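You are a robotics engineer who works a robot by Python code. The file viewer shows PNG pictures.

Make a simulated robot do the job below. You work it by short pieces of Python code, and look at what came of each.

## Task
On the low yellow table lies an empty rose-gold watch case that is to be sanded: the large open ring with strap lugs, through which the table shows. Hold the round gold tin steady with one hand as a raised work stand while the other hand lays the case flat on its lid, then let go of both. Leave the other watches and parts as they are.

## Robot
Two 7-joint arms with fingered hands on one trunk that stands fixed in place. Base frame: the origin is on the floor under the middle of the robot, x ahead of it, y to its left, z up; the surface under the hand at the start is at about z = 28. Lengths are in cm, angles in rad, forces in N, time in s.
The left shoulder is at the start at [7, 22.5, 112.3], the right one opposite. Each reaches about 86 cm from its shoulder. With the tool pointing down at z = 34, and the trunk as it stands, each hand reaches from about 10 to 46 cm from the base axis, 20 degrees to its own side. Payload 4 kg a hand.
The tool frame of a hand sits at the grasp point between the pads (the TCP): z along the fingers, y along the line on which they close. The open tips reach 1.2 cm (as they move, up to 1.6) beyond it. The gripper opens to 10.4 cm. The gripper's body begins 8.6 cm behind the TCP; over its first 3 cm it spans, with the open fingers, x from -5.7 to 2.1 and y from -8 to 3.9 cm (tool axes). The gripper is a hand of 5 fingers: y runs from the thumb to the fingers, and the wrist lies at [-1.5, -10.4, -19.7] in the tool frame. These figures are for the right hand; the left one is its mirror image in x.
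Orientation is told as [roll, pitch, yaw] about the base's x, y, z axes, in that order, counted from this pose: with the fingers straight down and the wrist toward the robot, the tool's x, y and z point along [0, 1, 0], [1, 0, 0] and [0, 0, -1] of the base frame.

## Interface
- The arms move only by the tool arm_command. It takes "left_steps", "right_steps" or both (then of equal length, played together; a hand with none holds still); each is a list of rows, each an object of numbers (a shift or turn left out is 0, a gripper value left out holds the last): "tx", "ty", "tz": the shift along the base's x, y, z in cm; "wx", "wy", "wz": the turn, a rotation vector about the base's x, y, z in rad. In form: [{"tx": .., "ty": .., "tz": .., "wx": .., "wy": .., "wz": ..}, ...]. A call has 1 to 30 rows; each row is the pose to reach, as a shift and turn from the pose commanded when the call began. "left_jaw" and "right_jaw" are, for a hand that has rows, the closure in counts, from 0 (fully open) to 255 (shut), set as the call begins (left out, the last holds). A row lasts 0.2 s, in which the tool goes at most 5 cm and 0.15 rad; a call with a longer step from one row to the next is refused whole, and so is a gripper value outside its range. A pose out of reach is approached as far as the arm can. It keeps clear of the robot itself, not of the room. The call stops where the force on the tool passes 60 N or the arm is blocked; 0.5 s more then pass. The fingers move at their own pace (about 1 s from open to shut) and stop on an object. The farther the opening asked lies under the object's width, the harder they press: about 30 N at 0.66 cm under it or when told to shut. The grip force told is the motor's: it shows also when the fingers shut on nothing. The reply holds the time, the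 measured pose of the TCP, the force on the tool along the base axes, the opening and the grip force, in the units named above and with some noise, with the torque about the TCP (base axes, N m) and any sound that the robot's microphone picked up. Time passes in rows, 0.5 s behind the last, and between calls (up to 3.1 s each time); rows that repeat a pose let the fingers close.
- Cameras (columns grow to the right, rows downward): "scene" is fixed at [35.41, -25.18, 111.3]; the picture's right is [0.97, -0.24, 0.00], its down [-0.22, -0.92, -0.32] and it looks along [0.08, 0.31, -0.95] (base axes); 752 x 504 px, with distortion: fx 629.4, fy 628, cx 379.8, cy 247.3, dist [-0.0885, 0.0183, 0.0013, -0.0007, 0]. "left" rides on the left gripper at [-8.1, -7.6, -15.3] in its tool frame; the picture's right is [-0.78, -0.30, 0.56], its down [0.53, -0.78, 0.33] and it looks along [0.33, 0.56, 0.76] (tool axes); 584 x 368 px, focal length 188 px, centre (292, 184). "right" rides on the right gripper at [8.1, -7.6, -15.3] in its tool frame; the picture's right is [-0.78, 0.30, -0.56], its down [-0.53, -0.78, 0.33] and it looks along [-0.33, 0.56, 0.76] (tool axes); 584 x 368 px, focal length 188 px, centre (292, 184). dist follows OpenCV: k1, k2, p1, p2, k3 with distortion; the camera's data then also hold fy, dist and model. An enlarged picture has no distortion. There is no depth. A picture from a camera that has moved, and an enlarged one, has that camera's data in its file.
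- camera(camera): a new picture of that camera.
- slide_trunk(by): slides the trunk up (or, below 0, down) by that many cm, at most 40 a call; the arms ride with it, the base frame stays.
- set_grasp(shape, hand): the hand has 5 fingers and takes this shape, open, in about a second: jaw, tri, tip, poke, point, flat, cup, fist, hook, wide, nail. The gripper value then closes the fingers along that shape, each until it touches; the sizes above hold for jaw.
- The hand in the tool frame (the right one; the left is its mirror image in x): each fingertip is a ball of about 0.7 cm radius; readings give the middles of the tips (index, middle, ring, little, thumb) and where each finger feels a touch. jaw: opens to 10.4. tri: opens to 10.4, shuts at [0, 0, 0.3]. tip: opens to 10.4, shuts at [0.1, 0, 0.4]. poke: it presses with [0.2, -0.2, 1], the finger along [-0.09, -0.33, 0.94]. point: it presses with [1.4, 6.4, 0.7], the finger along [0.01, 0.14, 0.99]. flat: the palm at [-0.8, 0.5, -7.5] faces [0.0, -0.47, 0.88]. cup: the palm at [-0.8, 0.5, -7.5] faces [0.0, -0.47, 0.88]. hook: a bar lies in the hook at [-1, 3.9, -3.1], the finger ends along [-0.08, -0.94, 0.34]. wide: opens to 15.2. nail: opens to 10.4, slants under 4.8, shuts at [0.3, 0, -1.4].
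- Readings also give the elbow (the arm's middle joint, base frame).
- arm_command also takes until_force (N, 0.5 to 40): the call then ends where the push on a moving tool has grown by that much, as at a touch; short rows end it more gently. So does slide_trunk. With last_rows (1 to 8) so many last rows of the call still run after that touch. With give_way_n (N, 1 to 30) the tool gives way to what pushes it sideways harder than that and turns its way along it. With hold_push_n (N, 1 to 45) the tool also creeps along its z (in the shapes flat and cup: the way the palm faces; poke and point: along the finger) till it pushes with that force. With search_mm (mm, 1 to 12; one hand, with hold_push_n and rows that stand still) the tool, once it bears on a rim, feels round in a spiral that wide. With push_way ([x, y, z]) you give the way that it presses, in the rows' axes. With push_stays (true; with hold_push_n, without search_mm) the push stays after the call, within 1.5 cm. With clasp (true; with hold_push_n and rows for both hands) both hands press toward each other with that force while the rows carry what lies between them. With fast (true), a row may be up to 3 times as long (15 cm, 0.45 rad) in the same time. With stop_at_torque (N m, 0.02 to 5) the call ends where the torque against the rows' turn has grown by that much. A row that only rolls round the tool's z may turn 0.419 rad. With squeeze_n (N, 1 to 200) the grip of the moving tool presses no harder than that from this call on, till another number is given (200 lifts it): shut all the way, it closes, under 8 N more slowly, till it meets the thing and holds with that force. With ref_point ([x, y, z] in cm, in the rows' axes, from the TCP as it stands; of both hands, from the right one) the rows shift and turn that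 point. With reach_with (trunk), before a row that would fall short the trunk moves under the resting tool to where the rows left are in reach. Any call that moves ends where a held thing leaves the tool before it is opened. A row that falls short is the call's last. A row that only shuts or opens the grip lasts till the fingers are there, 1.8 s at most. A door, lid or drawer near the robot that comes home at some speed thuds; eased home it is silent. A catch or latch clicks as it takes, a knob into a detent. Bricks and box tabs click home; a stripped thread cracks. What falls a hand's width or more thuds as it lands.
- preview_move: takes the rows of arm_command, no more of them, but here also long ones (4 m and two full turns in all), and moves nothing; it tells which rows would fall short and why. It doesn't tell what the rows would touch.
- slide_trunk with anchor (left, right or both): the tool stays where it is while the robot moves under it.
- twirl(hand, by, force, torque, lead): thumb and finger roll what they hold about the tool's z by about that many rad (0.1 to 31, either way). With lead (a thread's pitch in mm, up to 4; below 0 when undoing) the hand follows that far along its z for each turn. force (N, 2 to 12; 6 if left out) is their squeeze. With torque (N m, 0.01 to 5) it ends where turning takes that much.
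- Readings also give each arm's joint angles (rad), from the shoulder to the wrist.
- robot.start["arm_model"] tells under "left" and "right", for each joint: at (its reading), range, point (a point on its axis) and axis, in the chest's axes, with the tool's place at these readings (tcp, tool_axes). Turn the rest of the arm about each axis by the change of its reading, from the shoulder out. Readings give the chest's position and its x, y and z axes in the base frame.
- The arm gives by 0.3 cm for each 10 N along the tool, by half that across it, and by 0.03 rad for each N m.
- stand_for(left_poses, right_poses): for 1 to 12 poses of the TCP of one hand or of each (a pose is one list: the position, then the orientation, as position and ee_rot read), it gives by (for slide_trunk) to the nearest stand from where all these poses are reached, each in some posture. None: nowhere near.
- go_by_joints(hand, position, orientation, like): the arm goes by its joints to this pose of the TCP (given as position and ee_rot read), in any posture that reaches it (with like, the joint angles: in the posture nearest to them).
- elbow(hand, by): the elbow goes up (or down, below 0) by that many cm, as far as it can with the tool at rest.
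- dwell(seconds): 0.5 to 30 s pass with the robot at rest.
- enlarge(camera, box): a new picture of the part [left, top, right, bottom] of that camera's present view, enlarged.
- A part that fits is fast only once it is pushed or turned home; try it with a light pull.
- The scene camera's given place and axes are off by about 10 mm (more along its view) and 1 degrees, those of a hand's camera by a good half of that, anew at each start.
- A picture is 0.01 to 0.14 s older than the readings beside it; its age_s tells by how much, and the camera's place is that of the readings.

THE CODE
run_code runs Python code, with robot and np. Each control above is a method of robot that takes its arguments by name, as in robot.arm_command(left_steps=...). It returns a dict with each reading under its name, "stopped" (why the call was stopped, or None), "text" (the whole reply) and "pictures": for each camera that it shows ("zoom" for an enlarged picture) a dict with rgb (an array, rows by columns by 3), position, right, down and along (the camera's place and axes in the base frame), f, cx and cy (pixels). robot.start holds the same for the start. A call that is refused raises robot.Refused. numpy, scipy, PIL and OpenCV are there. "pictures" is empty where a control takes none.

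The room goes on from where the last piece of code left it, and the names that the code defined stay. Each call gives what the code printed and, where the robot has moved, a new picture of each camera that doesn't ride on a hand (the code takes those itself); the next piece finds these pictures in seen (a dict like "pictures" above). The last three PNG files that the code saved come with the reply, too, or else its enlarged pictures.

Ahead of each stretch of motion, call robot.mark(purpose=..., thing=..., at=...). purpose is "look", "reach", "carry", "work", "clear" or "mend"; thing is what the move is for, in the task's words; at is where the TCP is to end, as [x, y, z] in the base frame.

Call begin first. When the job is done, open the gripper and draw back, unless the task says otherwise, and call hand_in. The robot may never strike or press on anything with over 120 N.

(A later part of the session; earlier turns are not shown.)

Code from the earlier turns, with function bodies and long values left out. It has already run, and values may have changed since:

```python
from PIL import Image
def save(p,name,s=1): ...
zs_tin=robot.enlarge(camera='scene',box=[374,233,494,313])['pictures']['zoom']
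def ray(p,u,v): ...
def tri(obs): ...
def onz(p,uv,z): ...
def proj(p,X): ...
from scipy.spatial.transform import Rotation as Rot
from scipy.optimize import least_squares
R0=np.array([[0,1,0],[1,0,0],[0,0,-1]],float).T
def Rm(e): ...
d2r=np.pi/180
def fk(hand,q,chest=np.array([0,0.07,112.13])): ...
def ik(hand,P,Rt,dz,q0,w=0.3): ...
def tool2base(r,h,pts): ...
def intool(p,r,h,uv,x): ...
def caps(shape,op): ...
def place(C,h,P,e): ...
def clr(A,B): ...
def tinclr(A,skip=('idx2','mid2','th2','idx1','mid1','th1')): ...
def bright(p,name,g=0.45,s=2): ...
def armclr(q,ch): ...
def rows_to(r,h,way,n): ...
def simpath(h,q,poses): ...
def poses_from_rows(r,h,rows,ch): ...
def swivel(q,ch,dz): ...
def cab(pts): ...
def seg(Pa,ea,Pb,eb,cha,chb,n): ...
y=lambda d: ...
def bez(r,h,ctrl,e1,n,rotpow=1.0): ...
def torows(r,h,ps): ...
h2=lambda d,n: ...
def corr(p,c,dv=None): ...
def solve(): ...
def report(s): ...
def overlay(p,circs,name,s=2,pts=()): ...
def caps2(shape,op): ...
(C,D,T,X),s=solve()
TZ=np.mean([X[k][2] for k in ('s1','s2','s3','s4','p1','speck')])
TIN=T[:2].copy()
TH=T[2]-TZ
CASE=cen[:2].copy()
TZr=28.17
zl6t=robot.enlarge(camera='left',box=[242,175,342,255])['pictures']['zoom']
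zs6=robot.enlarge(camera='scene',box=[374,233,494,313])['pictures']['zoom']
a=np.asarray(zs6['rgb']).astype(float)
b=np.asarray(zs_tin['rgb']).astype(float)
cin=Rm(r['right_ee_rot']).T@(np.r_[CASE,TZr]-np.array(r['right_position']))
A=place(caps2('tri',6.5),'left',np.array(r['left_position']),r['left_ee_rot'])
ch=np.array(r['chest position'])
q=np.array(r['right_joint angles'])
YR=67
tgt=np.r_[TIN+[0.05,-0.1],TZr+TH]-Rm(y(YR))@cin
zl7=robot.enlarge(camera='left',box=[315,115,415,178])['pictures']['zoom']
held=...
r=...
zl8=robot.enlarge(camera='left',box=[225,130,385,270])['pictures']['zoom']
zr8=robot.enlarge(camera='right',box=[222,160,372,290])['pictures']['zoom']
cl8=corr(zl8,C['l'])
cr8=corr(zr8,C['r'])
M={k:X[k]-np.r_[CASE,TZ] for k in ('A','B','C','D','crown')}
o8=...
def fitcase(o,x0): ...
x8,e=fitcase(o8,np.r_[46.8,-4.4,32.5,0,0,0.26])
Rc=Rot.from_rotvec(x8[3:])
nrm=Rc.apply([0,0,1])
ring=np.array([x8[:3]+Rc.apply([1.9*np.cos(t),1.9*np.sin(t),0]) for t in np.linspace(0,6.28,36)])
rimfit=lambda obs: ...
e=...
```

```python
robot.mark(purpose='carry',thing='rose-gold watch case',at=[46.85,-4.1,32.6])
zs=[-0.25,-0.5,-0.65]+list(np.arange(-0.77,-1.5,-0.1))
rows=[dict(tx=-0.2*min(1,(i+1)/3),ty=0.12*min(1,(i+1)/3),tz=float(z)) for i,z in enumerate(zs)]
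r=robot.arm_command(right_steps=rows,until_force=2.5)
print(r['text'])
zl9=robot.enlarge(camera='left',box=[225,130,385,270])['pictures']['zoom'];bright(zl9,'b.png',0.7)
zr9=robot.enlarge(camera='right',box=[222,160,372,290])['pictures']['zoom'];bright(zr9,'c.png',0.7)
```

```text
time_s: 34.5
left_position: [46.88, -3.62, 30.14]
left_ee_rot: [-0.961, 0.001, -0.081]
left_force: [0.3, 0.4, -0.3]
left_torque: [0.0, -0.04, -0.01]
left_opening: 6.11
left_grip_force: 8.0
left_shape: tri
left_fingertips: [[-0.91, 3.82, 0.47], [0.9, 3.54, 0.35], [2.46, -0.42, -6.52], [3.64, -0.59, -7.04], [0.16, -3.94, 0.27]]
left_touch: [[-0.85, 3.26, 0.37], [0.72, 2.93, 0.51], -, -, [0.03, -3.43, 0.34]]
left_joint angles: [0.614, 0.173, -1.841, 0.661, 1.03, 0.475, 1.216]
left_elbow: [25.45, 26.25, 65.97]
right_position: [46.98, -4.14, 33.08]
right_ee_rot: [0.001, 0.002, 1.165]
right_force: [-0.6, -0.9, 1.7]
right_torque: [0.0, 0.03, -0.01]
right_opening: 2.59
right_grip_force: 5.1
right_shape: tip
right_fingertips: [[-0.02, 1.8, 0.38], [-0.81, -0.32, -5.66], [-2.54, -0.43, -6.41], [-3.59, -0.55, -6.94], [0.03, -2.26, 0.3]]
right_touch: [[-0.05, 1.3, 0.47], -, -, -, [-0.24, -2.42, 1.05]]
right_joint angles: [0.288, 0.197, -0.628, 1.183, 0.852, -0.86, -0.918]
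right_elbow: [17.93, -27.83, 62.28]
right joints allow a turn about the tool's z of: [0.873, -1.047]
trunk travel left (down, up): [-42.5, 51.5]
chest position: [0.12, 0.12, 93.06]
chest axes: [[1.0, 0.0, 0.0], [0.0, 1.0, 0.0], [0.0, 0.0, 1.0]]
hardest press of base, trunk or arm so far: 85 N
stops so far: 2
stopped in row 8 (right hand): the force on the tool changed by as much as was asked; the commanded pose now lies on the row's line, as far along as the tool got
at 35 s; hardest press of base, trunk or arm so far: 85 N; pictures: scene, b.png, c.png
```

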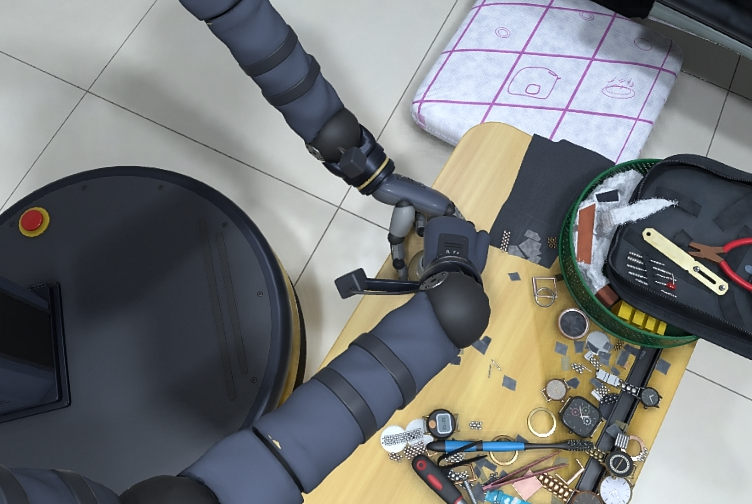

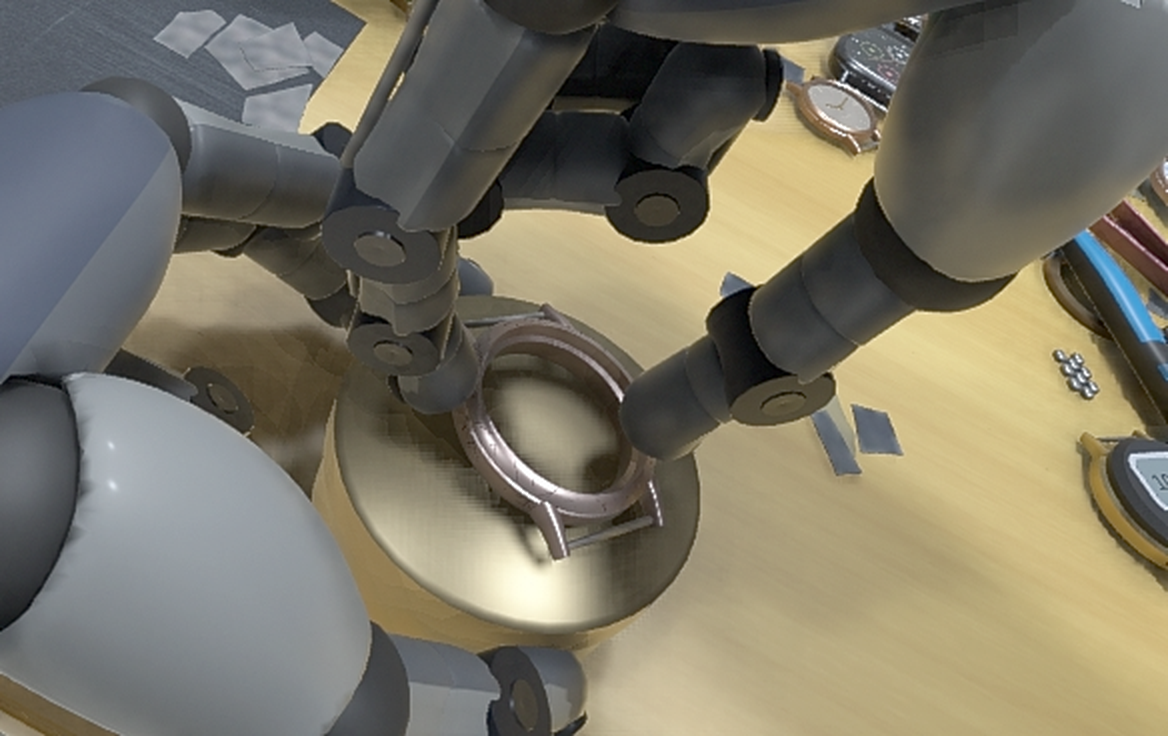

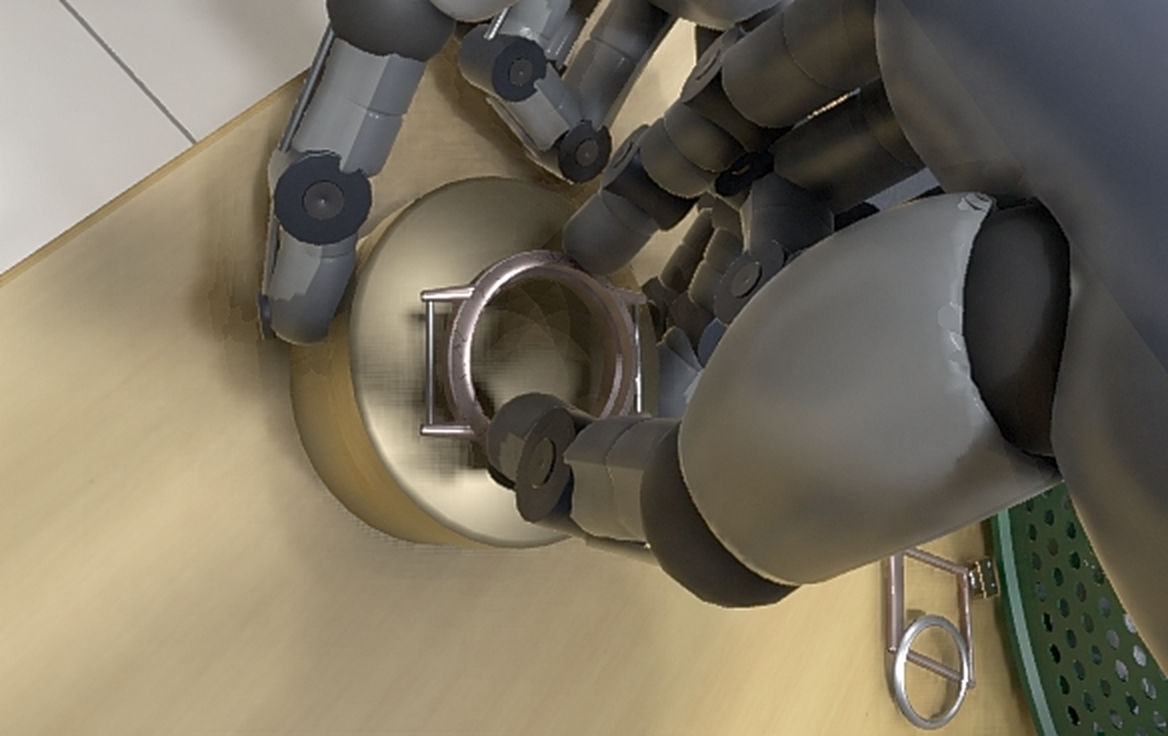

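```python
robot.mark(purpose='clear',thing='rose-gold watch case',at=[47.0,-4.15,33.2])
r=robot.arm_command(right_steps=[dict(tz=0.06),dict(tz=0.12),dict(tz=0.18)],right_jaw=135)
print(r['text'])
zl10=robot.enlarge(camera='left',box=[225,130,385,270])['pictures']['zoom'];bright(zl10,'b.png',0.7)
zr10=robot.enlarge(camera='right',box=[222,160,372,290])['pictures']['zoom'];bright(zr10,'c.png',0.7)
```

```text
time_s: 36.4
left_position: [46.89, -3.63, 30.15]
left_ee_rot: [-0.961, 0.003, -0.081]
left_force: [-0.2, 0.1, -0.4]
left_torque: [-0.02, -0.03, 0.01]
left_opening: 6.12
left_grip_force: 8.0
left_shape: tri
left_fingertips: [[-0.91, 3.82, 0.47], [0.86, 3.58, 0.4], [2.46, -0.42, -6.52], [3.64, -0.59, -7.04], [0.06, -3.88, 0.27]]
left_touch: [[-0.85, 3.25, 0.38], [0.77, 3.01, 0.44], -, -, [-0.05, -3.42, 0.27]]
left_joint angles: [0.614, 0.175, -1.843, 0.663, 1.03, 0.473, 1.216]
left_elbow: [25.45, 26.25, 65.97]
right_position: [46.97, -4.11, 33.15]
right_ee_rot: [0.001, 0.0, 1.165]
right_force: [0.0, 0.5, 0.5]
right_torque: [0.01, 0.03, -0.03]
right_opening: 4.97
right_grip_force: 0.0
right_shape: tip
right_fingertips: [[0.07, 3.14, 0.39], [-0.84, -0.4, -4.73], [-2.46, -0.67, -5.63], [-3.62, -0.75, -6.18], [0.04, -3.38, 0.3]]
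right_joint angles: [0.286, 0.199, -0.628, 1.192, 0.85, -0.864, -0.913]
right_elbow: [17.84, -27.99, 62.37]
right joints allow a turn about the tool's z of: [0.873, -1.222]
trunk travel left (down, up): [-42.5, 51.5]
chest position: [0.12, 0.12, 93.06]
chest axes: [[1.0, 0.0, -0.0001], [0.0, 1.0, 0.0], [0.0001, 0.0, 1.0]]
hardest press of base, trunk or arm so far: 85 N
stops so far: 2
at 36 s; hardest press of base, trunk or arm so far: 85 N; pictures: scene, b.png, c.png
```

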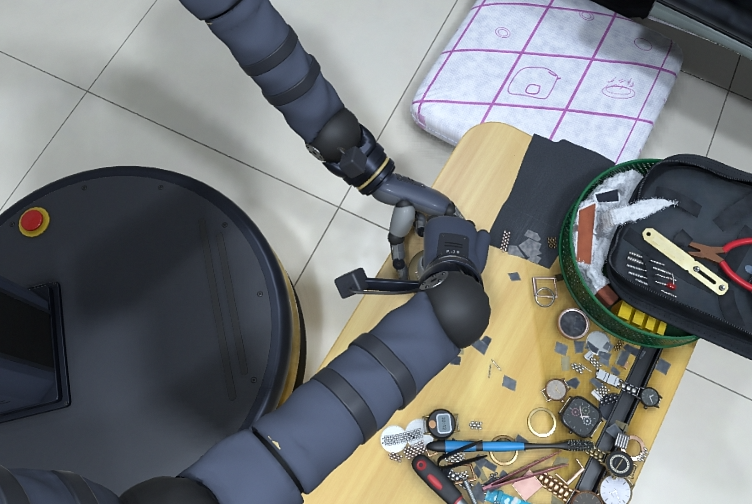

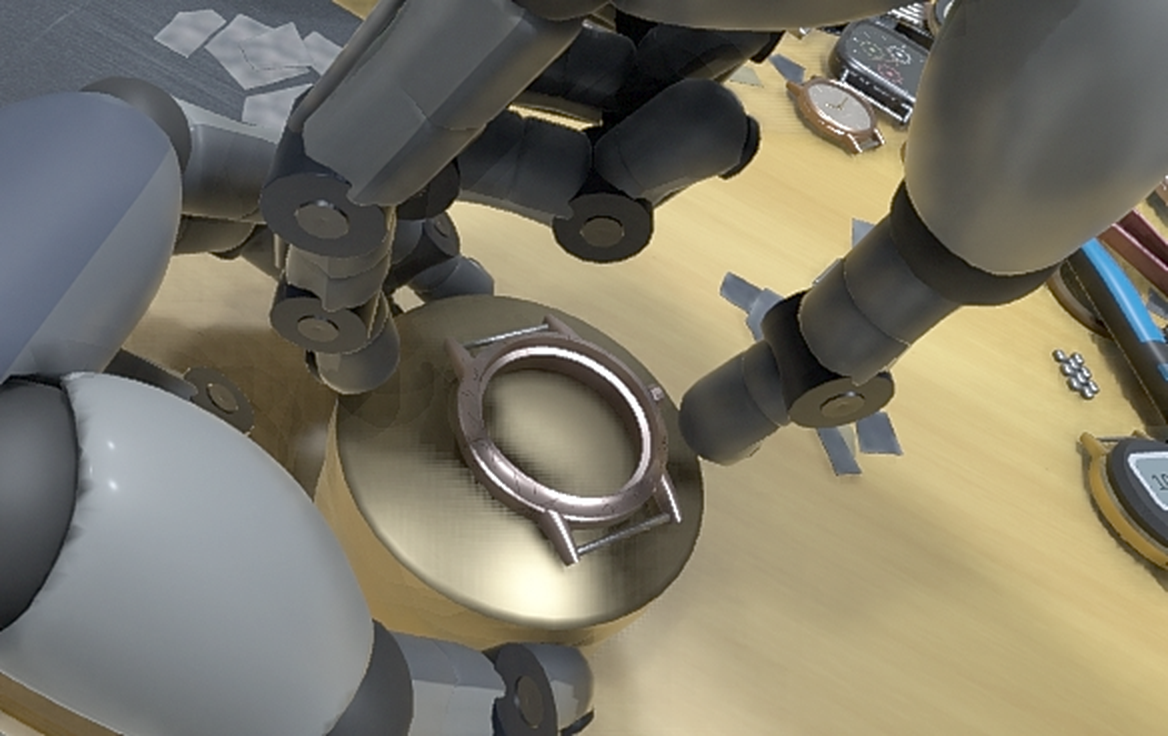

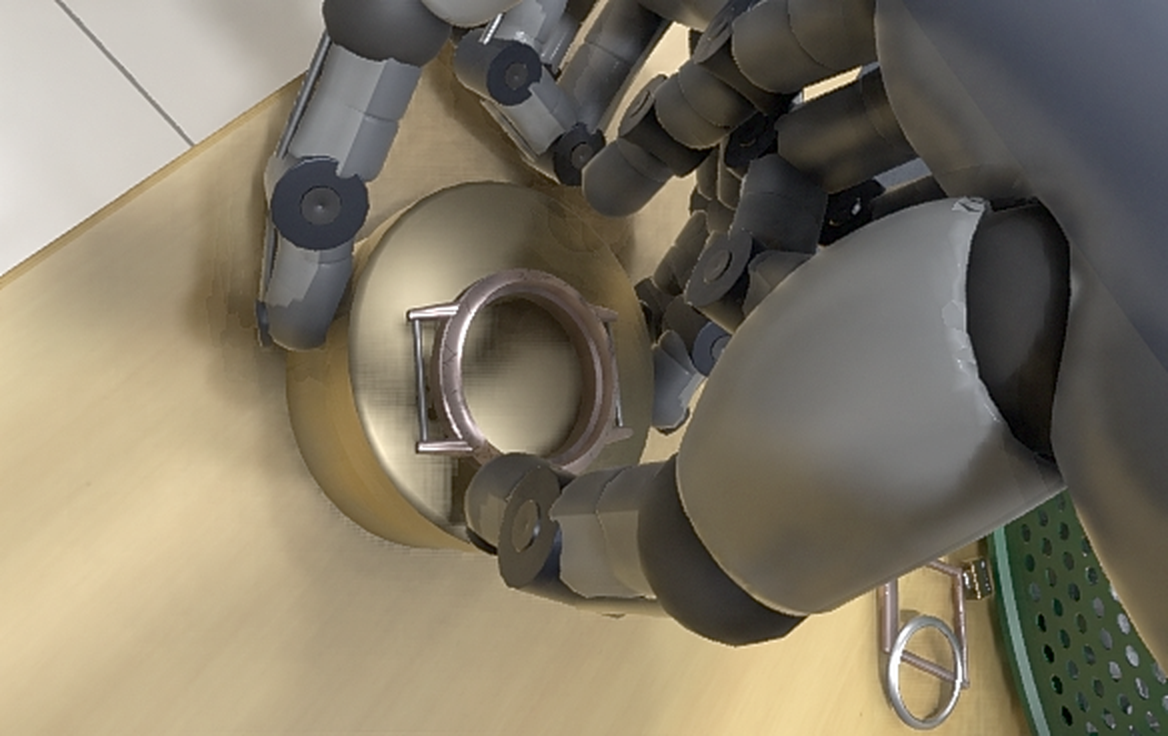

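```python
cl=corr(zl10,C['l']);cr=corr(zr10,C['r'])
o=[('A',cl,(571,562)),('B',cl,(677,519)),('C',cl,(449,342)),('D',cl,(549,318)),('A',cr,(409,316)),('B',cr,(418,448)),('C',cr,(613,316)),('D',cr,(629,433))]
x,e=fitcase(o,np.r_[46.8,-4.4,31.3,0,0,0.26]);nrm=Rot.from_rotvec(x[3:]).apply([0,0,1]);print(x,e,'tilt',np.degrees(np.arccos(nrm[2])))
lid=rimfit([(cl,(334,430)),(cl,(570,629)),(cl,(704,500)),(cl,(480,295)),(cr,(349,335)),(cr,(490,181)),(cr,(654,385))]);print('lid',lid,'offset',x[:3]-lid)
ch=np.array(r['chest position']);q=np.array(r['right_joint angles'])
pR=bez(r,'right',[[47.2,-6,38],[52,-11,41]],y(55),9)
pL=[(np.array(r['left_position']),Rm(r['left_ee_rot']))]*4+bez(r,'left',[[46.8,1,32.5],[46.5,7,37.5]],[-45*d2r,0,-5*d2r],5)
qs=simpath('right',q.copy(),[(P,Q,ch) for P,Q in pR])
eu=lambda Q:Rot.from_matrix(Q@R0.T).as_euler('xyz')
for i,((P,Q),(Pl,Ql),x_) in enumerate(zip(pR,pL,qs)):
    Al=place(caps2('tri',10.3),'left',Pl,eu(Ql));print(P,armclr(x_,ch),clr(Al,place(caps2('tip',5 if i<4 else 10.3),'right',P,eu(Q))),Pl,tinclr(Al,skip=()))
print(robot.preview_move(left_steps=torows(r,'left',pL),right_steps=torows(r,'right',pR))['text'])
```

```text
[46.73 -4.83 31.33  0.    0.01  0.28] [ 0.47  2.75 -0.56  2.76  0.45  2.44  0.05  2.27  2.78  0.45  3.13  0.57
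  2.46  0.67  2.26 -0.33] tilt 0.5811710392674121
lid [46.78 -4.34 31.13] offset [-0.05 -0.49  0.2 ]
[47.08 -4.57 34.2 ] 15.0 (np.float64(1.4), 'palm0', 'idx1') [46.89 -3.63 30.15] (np.float64(0.8), 'ring1', np.float64(0.4), 'mid2')
[47.3  -5.1  35.21] 14.5 (np.float64(1.9), 'idx0', 'idx2') [46.89 -3.63 30.15] (np.float64(0.8), 'ring1', np.float64(0.4), 'mid2')
[47.63 -5.72 36.18] 14.0 (np.float64(2.4), 'idx0', 'idx2') [46.89 -3.63 30.15] (np.float64(0.8), 'ring1', np.float64(0.4), 'mid2')
[48.08 -6.4  37.1 ] 13.6 (np.float64(3.2), 'idx0', 'idx2') [46.89 -3.63 30.15] (np.float64(0.8), 'ring1', np.float64(0.4), 'mid2')
[48.64 -7.17 37.97] 13.1 (np.float64(2.7), 'idx0', 'idx2') [46.85 -1.72 31.2 ] (np.float64(1.7), 'idx2', np.float64(1.4), 'mid2')
[49.31 -8.01 38.79] 12.7 (np.float64(3.9), 'idx1', 'idx2') [46.78  0.29 32.45] (np.float64(2.8), 'idx2', np.float64(2.7), 'mid2')
[50.09 -8.93 39.58] 12.2 (np.float64(5.7), 'idx2', 'idx2') [46.71  2.42 33.92] (np.float64(4.6), 'idx2', np.float64(4.2), 'mid2')
[50.99 -9.93 40.31] 11.8 (np.float64(8.1), 'idx2', 'idx2') [46.61  4.65 35.61] (np.float64(6.8), 'idx2', np.float64(5.9), 'mid2')
[ 52. -11.  41.] 11.5 (np.float64(11.2), 'idx2', 'idx2') [46.5  7.  37.5] (np.float64(9.5), 'idx2', np.float64(7.8), 'mid2')
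every row is in reach
left fingertips at the last pose, as now bent (base frame): [[50.2, 5.7, 37.8], [50.1, 7.0, 36.5], [46.7, 13.3, 40.3], [46.6, 14.6, 39.8], [42.6, 7.1, 37.2]]
right fingertips at the last pose, as now bent (base frame): [[53.6, -8.5, 40.7], [52.4, -11.9, 45.8], [53.5, -13.1, 46.7], [54.4, -13.8, 47.3], [50.0, -13.8, 40.8]]
at 36 s; hardest press of base, trunk or arm so far: 85 N; pictures: scene
```

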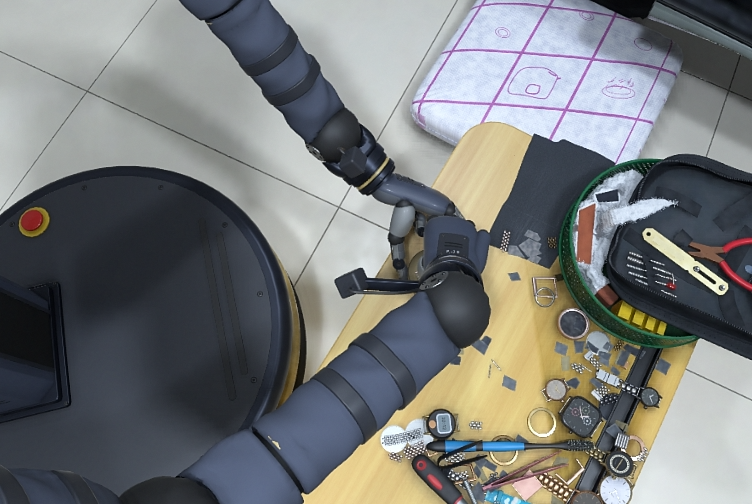

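```python
for end,yw in (([54,-8,42],30),([53,-7,43],25),([54,-10,42],20),([52,-9,43],15),([55,-10,42],25)):
    pR=bez(r,'right',[[47.5,-5.5,38],end],y(yw),10,1.2)
    qs=simpath('right',q.copy(),[(P,Q,ch) for P,Q in pR])
    pL=[(np.array(r['left_position']),Rm(r['left_ee_rot']))]*4+bez(r,'left',[[46.8,1,32.5],[46.5,8,38]],[-48*d2r,0,-5*d2r],6)
    print(end,yw,[float(armclr(x_,ch)) for x_ in qs],[float(clr(place(caps2('tri',10.3),'left',Pl,eu(Ql)),place(caps2('tip',5 if i<4 else 10.3),'right',P,eu(Q)))[0]) for i,((P,Q),(Pl,Ql)) in enumerate(zip(pR,pL))])
```

```text
[54, -8, 42] 30 [15.2, 15.0, 15.0, 15.1, 15.3, 15.6, 16.0, 16.5, 17.0, 17.7] [1.2, 1.4, 1.7, 2.3, 2.3, 3.6, 5.0, 7.0, 9.5, 12.6]
[53, -7, 43] 25 [15.2, 15.1, 15.1, 15.3, 15.7, 16.3, 16.9, 17.7, 18.5, 19.5] [1.2, 1.4, 1.8, 2.4, 2.4, 3.8, 5.1, 7.0, 9.3, 12.0]
[54, -10, 42] 20 [15.2, 15.1, 15.1, 15.4, 15.7, 16.2, 16.8, 17.5, 18.2, 19.0] [1.2, 1.4, 1.8, 2.6, 2.8, 4.2, 6.2, 8.6, 11.7, 15.3]
[52, -9, 43] 15 [15.3, 15.2, 15.3, 15.7, 16.3, 17.1, 18.0, 19.0, 20.1, 21.3] [1.2, 1.5, 1.9, 2.7, 2.9, 4.3, 6.0, 8.3, 11.1, 13.9]
[55, -10, 42] 25 [15.2, 15.0, 15.0, 15.1, 15.3, 15.7, 16.1, 16.5, 17.1, 17.6] [1.2, 1.4, 1.8, 2.5, 2.7, 4.2, 6.1, 8.5, 11.6, 15.2]
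at 36 s; hardest press of base, trunk or arm so far: 85 N; pictures: none, as the robot has not moved
```

```python
pR=bez(r,'right',[[47.5,-5.5,38],[53,-10,43]],y(20),10,1.2)
pL=[(np.array(r['left_position']),Rm(r['left_ee_rot']))]*4+bez(r,'left',[[46.8,1,32.5],[46.5,8,38]],[-48*d2r,0,-5*d2r],6)
pv=robot.preview_move(left_steps=torows(r,'left',pL),right_steps=torows(r,'right',pR));print(pv['text'])
if 'every row is in reach' in pv['text']:
    robot.mark(purpose='clear',thing='round gold tin and rose-gold watch case',at=[53,-10,43])
    r=robot.arm_command(left_steps=[dict(tx=0.0)]*4,right_steps=torows(r,'right',pR[:4]),left_jaw=0)
    c=armclr(r['right_joint angles'],np.array(r['chest position']));print(r['stopped'],r['left_opening'],r.get('left_touch'),c)
    if r['stopped'] is None and r['left_opening']>9 and c>12.5:
        r=robot.arm_command(left_steps=torows(r,'left',pL[4:]),right_steps=torows(r,'right',pR[4:]),right_jaw=0)
print(r['text'])
zsF=robot.enlarge(camera='scene',box=[390,225,630,465])['pictures']['zoom'];save(zsF,'a.png')
cLf=robot.camera(camera='left')['pictures']['left'];u,v=proj(cLf,np.r_[TIN,31])
zlF=robot.enlarge(camera='left',box=[int(u-50),int(v-32),int(u+50),int(v+32)])['pictures']['zoom'];save(zlF,'b.png',2)
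cRf=robot.camera(camera='right')['pictures']['right'];u,v=proj(cRf,np.r_[TIN,31])
zrF=robot.enlarge(camera='right',box=[int(u-60),int(v-40),int(u+60),int(v+40)])['pictures']['zoom'];save(zrF,'c.png',2)
```

```text
every row is in reach
left fingertips at the last pose, as now bent (base frame): [[50.2, 6.7, 38.3], [50.0, 8.0, 37.0], [46.7, 14.5, 40.4], [46.6, 15.7, 39.9], [42.6, 8.1, 37.7]]
right fingertips at the last pose, as now bent (base frame): [[55.8, -9.0, 42.7], [52.8, -11.1, 47.8], [53.1, -12.7, 48.7], [53.4, -13.7, 49.3], [49.8, -11.2, 42.8]]
None 9.81 None 15.3
time_s: 39.3
left_position: [46.65, 7.97, 37.7]
left_ee_rot: [-0.838, -0.001, -0.09]
left_force: [0.3, 0.1, 0.1]
left_torque: [-0.02, 0.04, -0.02]
left_opening: 9.81
left_grip_force: 0.0
left_shape: tri
left_fingertips: [[-0.87, 5.82, 0.26], [0.94, 5.91, 0.41], [2.47, -0.67, -5.64], [3.64, -0.78, -6.14], [0.0, -6.01, 0.11]]
left_joint angles: [0.607, 0.677, -1.552, 1.328, 1.134, 0.14, 0.826]
left_elbow: [22.42, 41.53, 70.73]
right_position: [53.13, -10.11, 42.93]
right_ee_rot: [-0.002, 0.008, 0.353]
right_force: [0.6, -0.2, -0.2]
right_torque: [0.01, 0.0, 0.01]
right_opening: 9.64
right_grip_force: 0.1
right_shape: tip
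right_fingertips: [[0.01, 5.63, 0.35], [-0.84, -0.4, -4.73], [-2.46, -0.67, -5.63], [-3.62, -0.75, -6.18], [0.04, -5.89, 0.19]]
right_joint angles: [0.23, 0.223, -0.494, 1.559, 0.215, -1.025, 0.148]
right_elbow: [16.35, -28.99, 61.77]
left joints allow a turn about the tool's z of: [1.222, 0.0]
right joints allow a turn about the tool's z of: [0.873, -2.269]
trunk travel left (down, up): [-42.5, 51.5]
chest position: [0.12, 0.13, 93.03]
chest axes: [[1.0, 0.0, -0.0001], [0.0, 1.0, -0.0001], [0.0001, 0.0001, 1.0]]
hardest press of base, trunk or arm so far: 85 N
stops so far: 2
at 40 s; hardest press of base, trunk or arm so far: 85 N; pictures: scene, a.png, b.png, c.png
```

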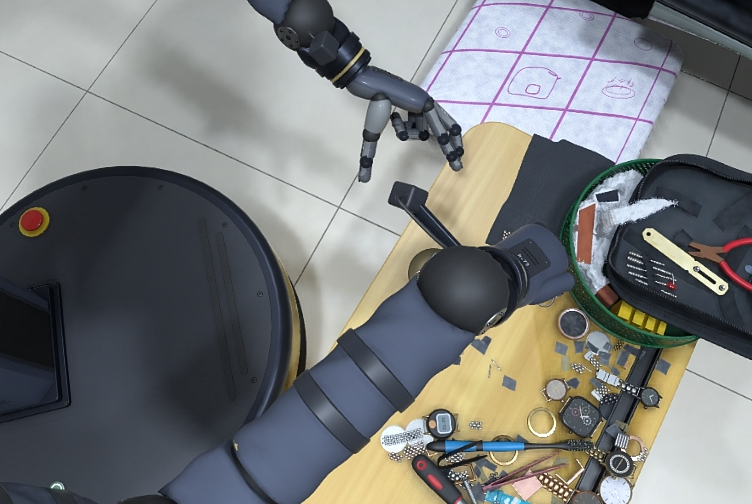

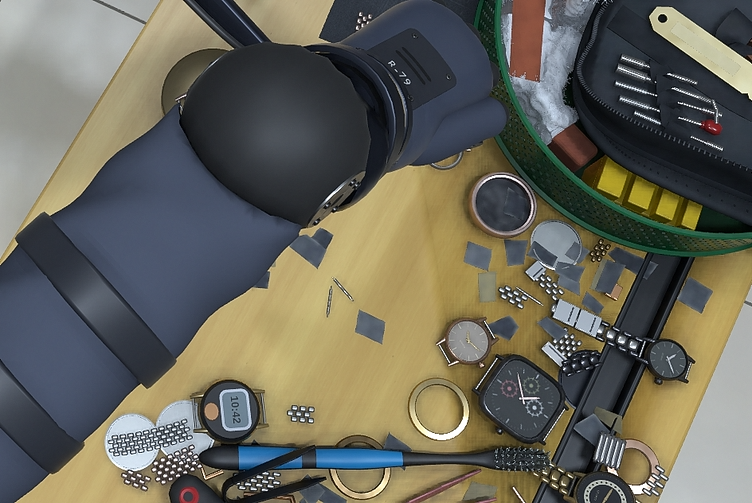

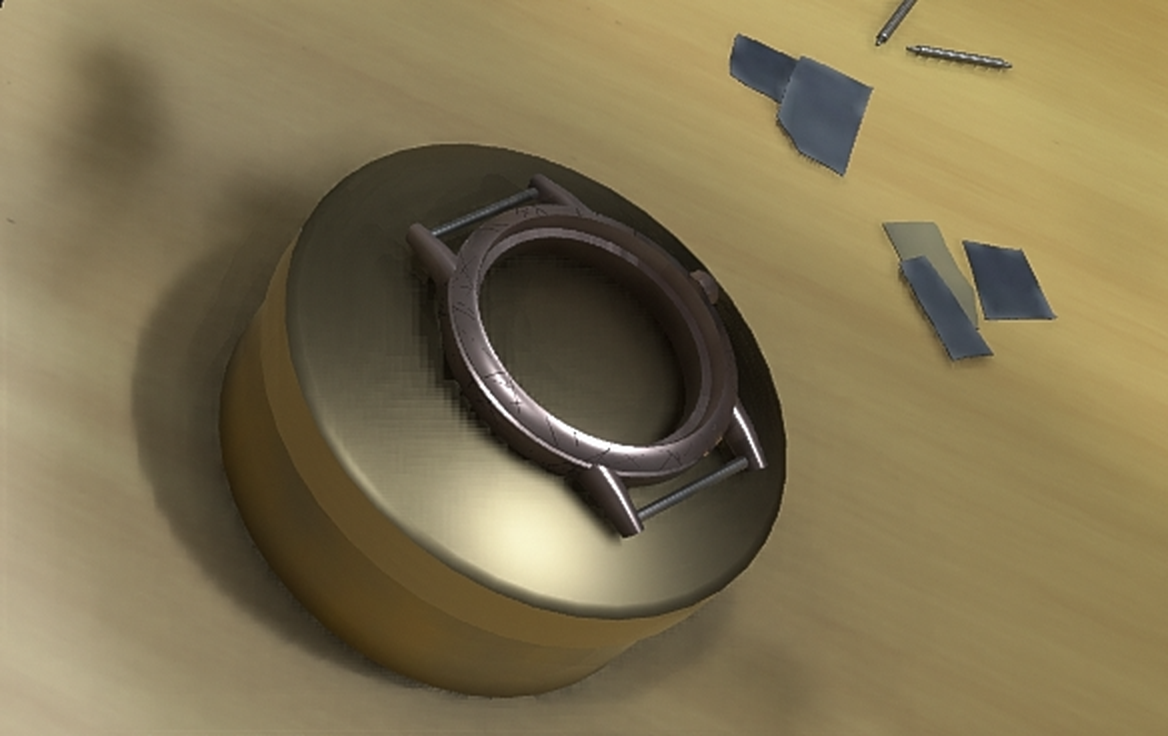

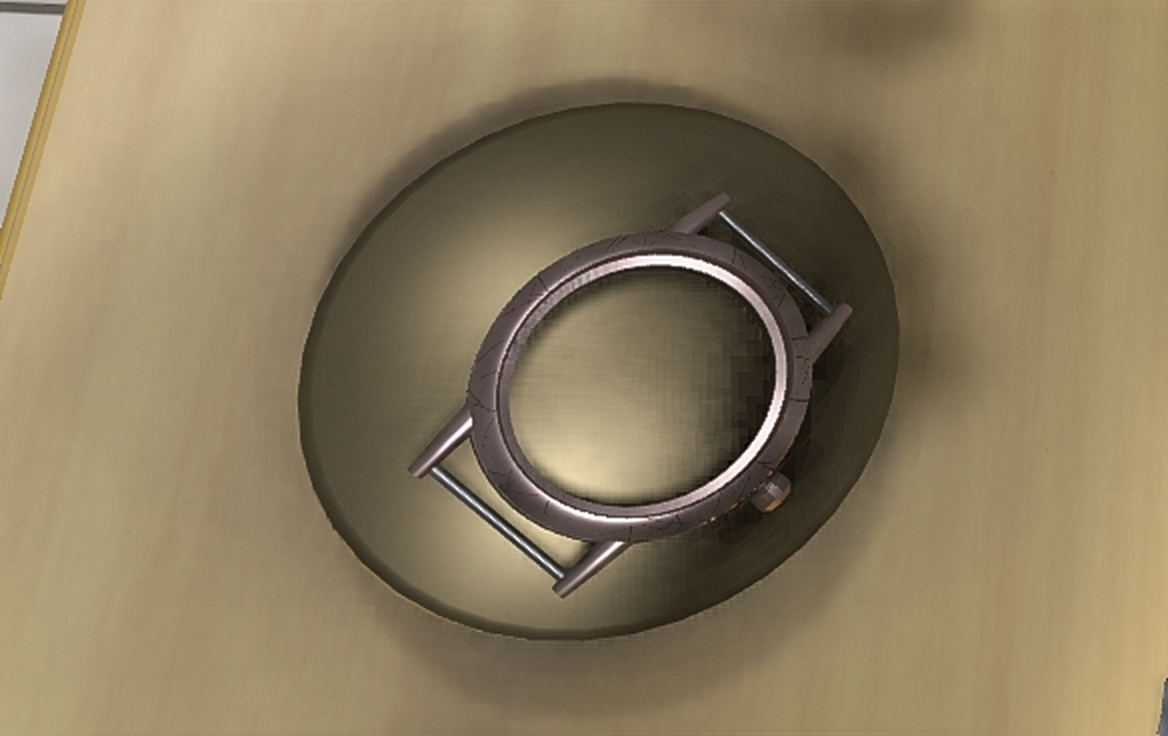

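Request:
hand_in()

```text
Handed in.
```

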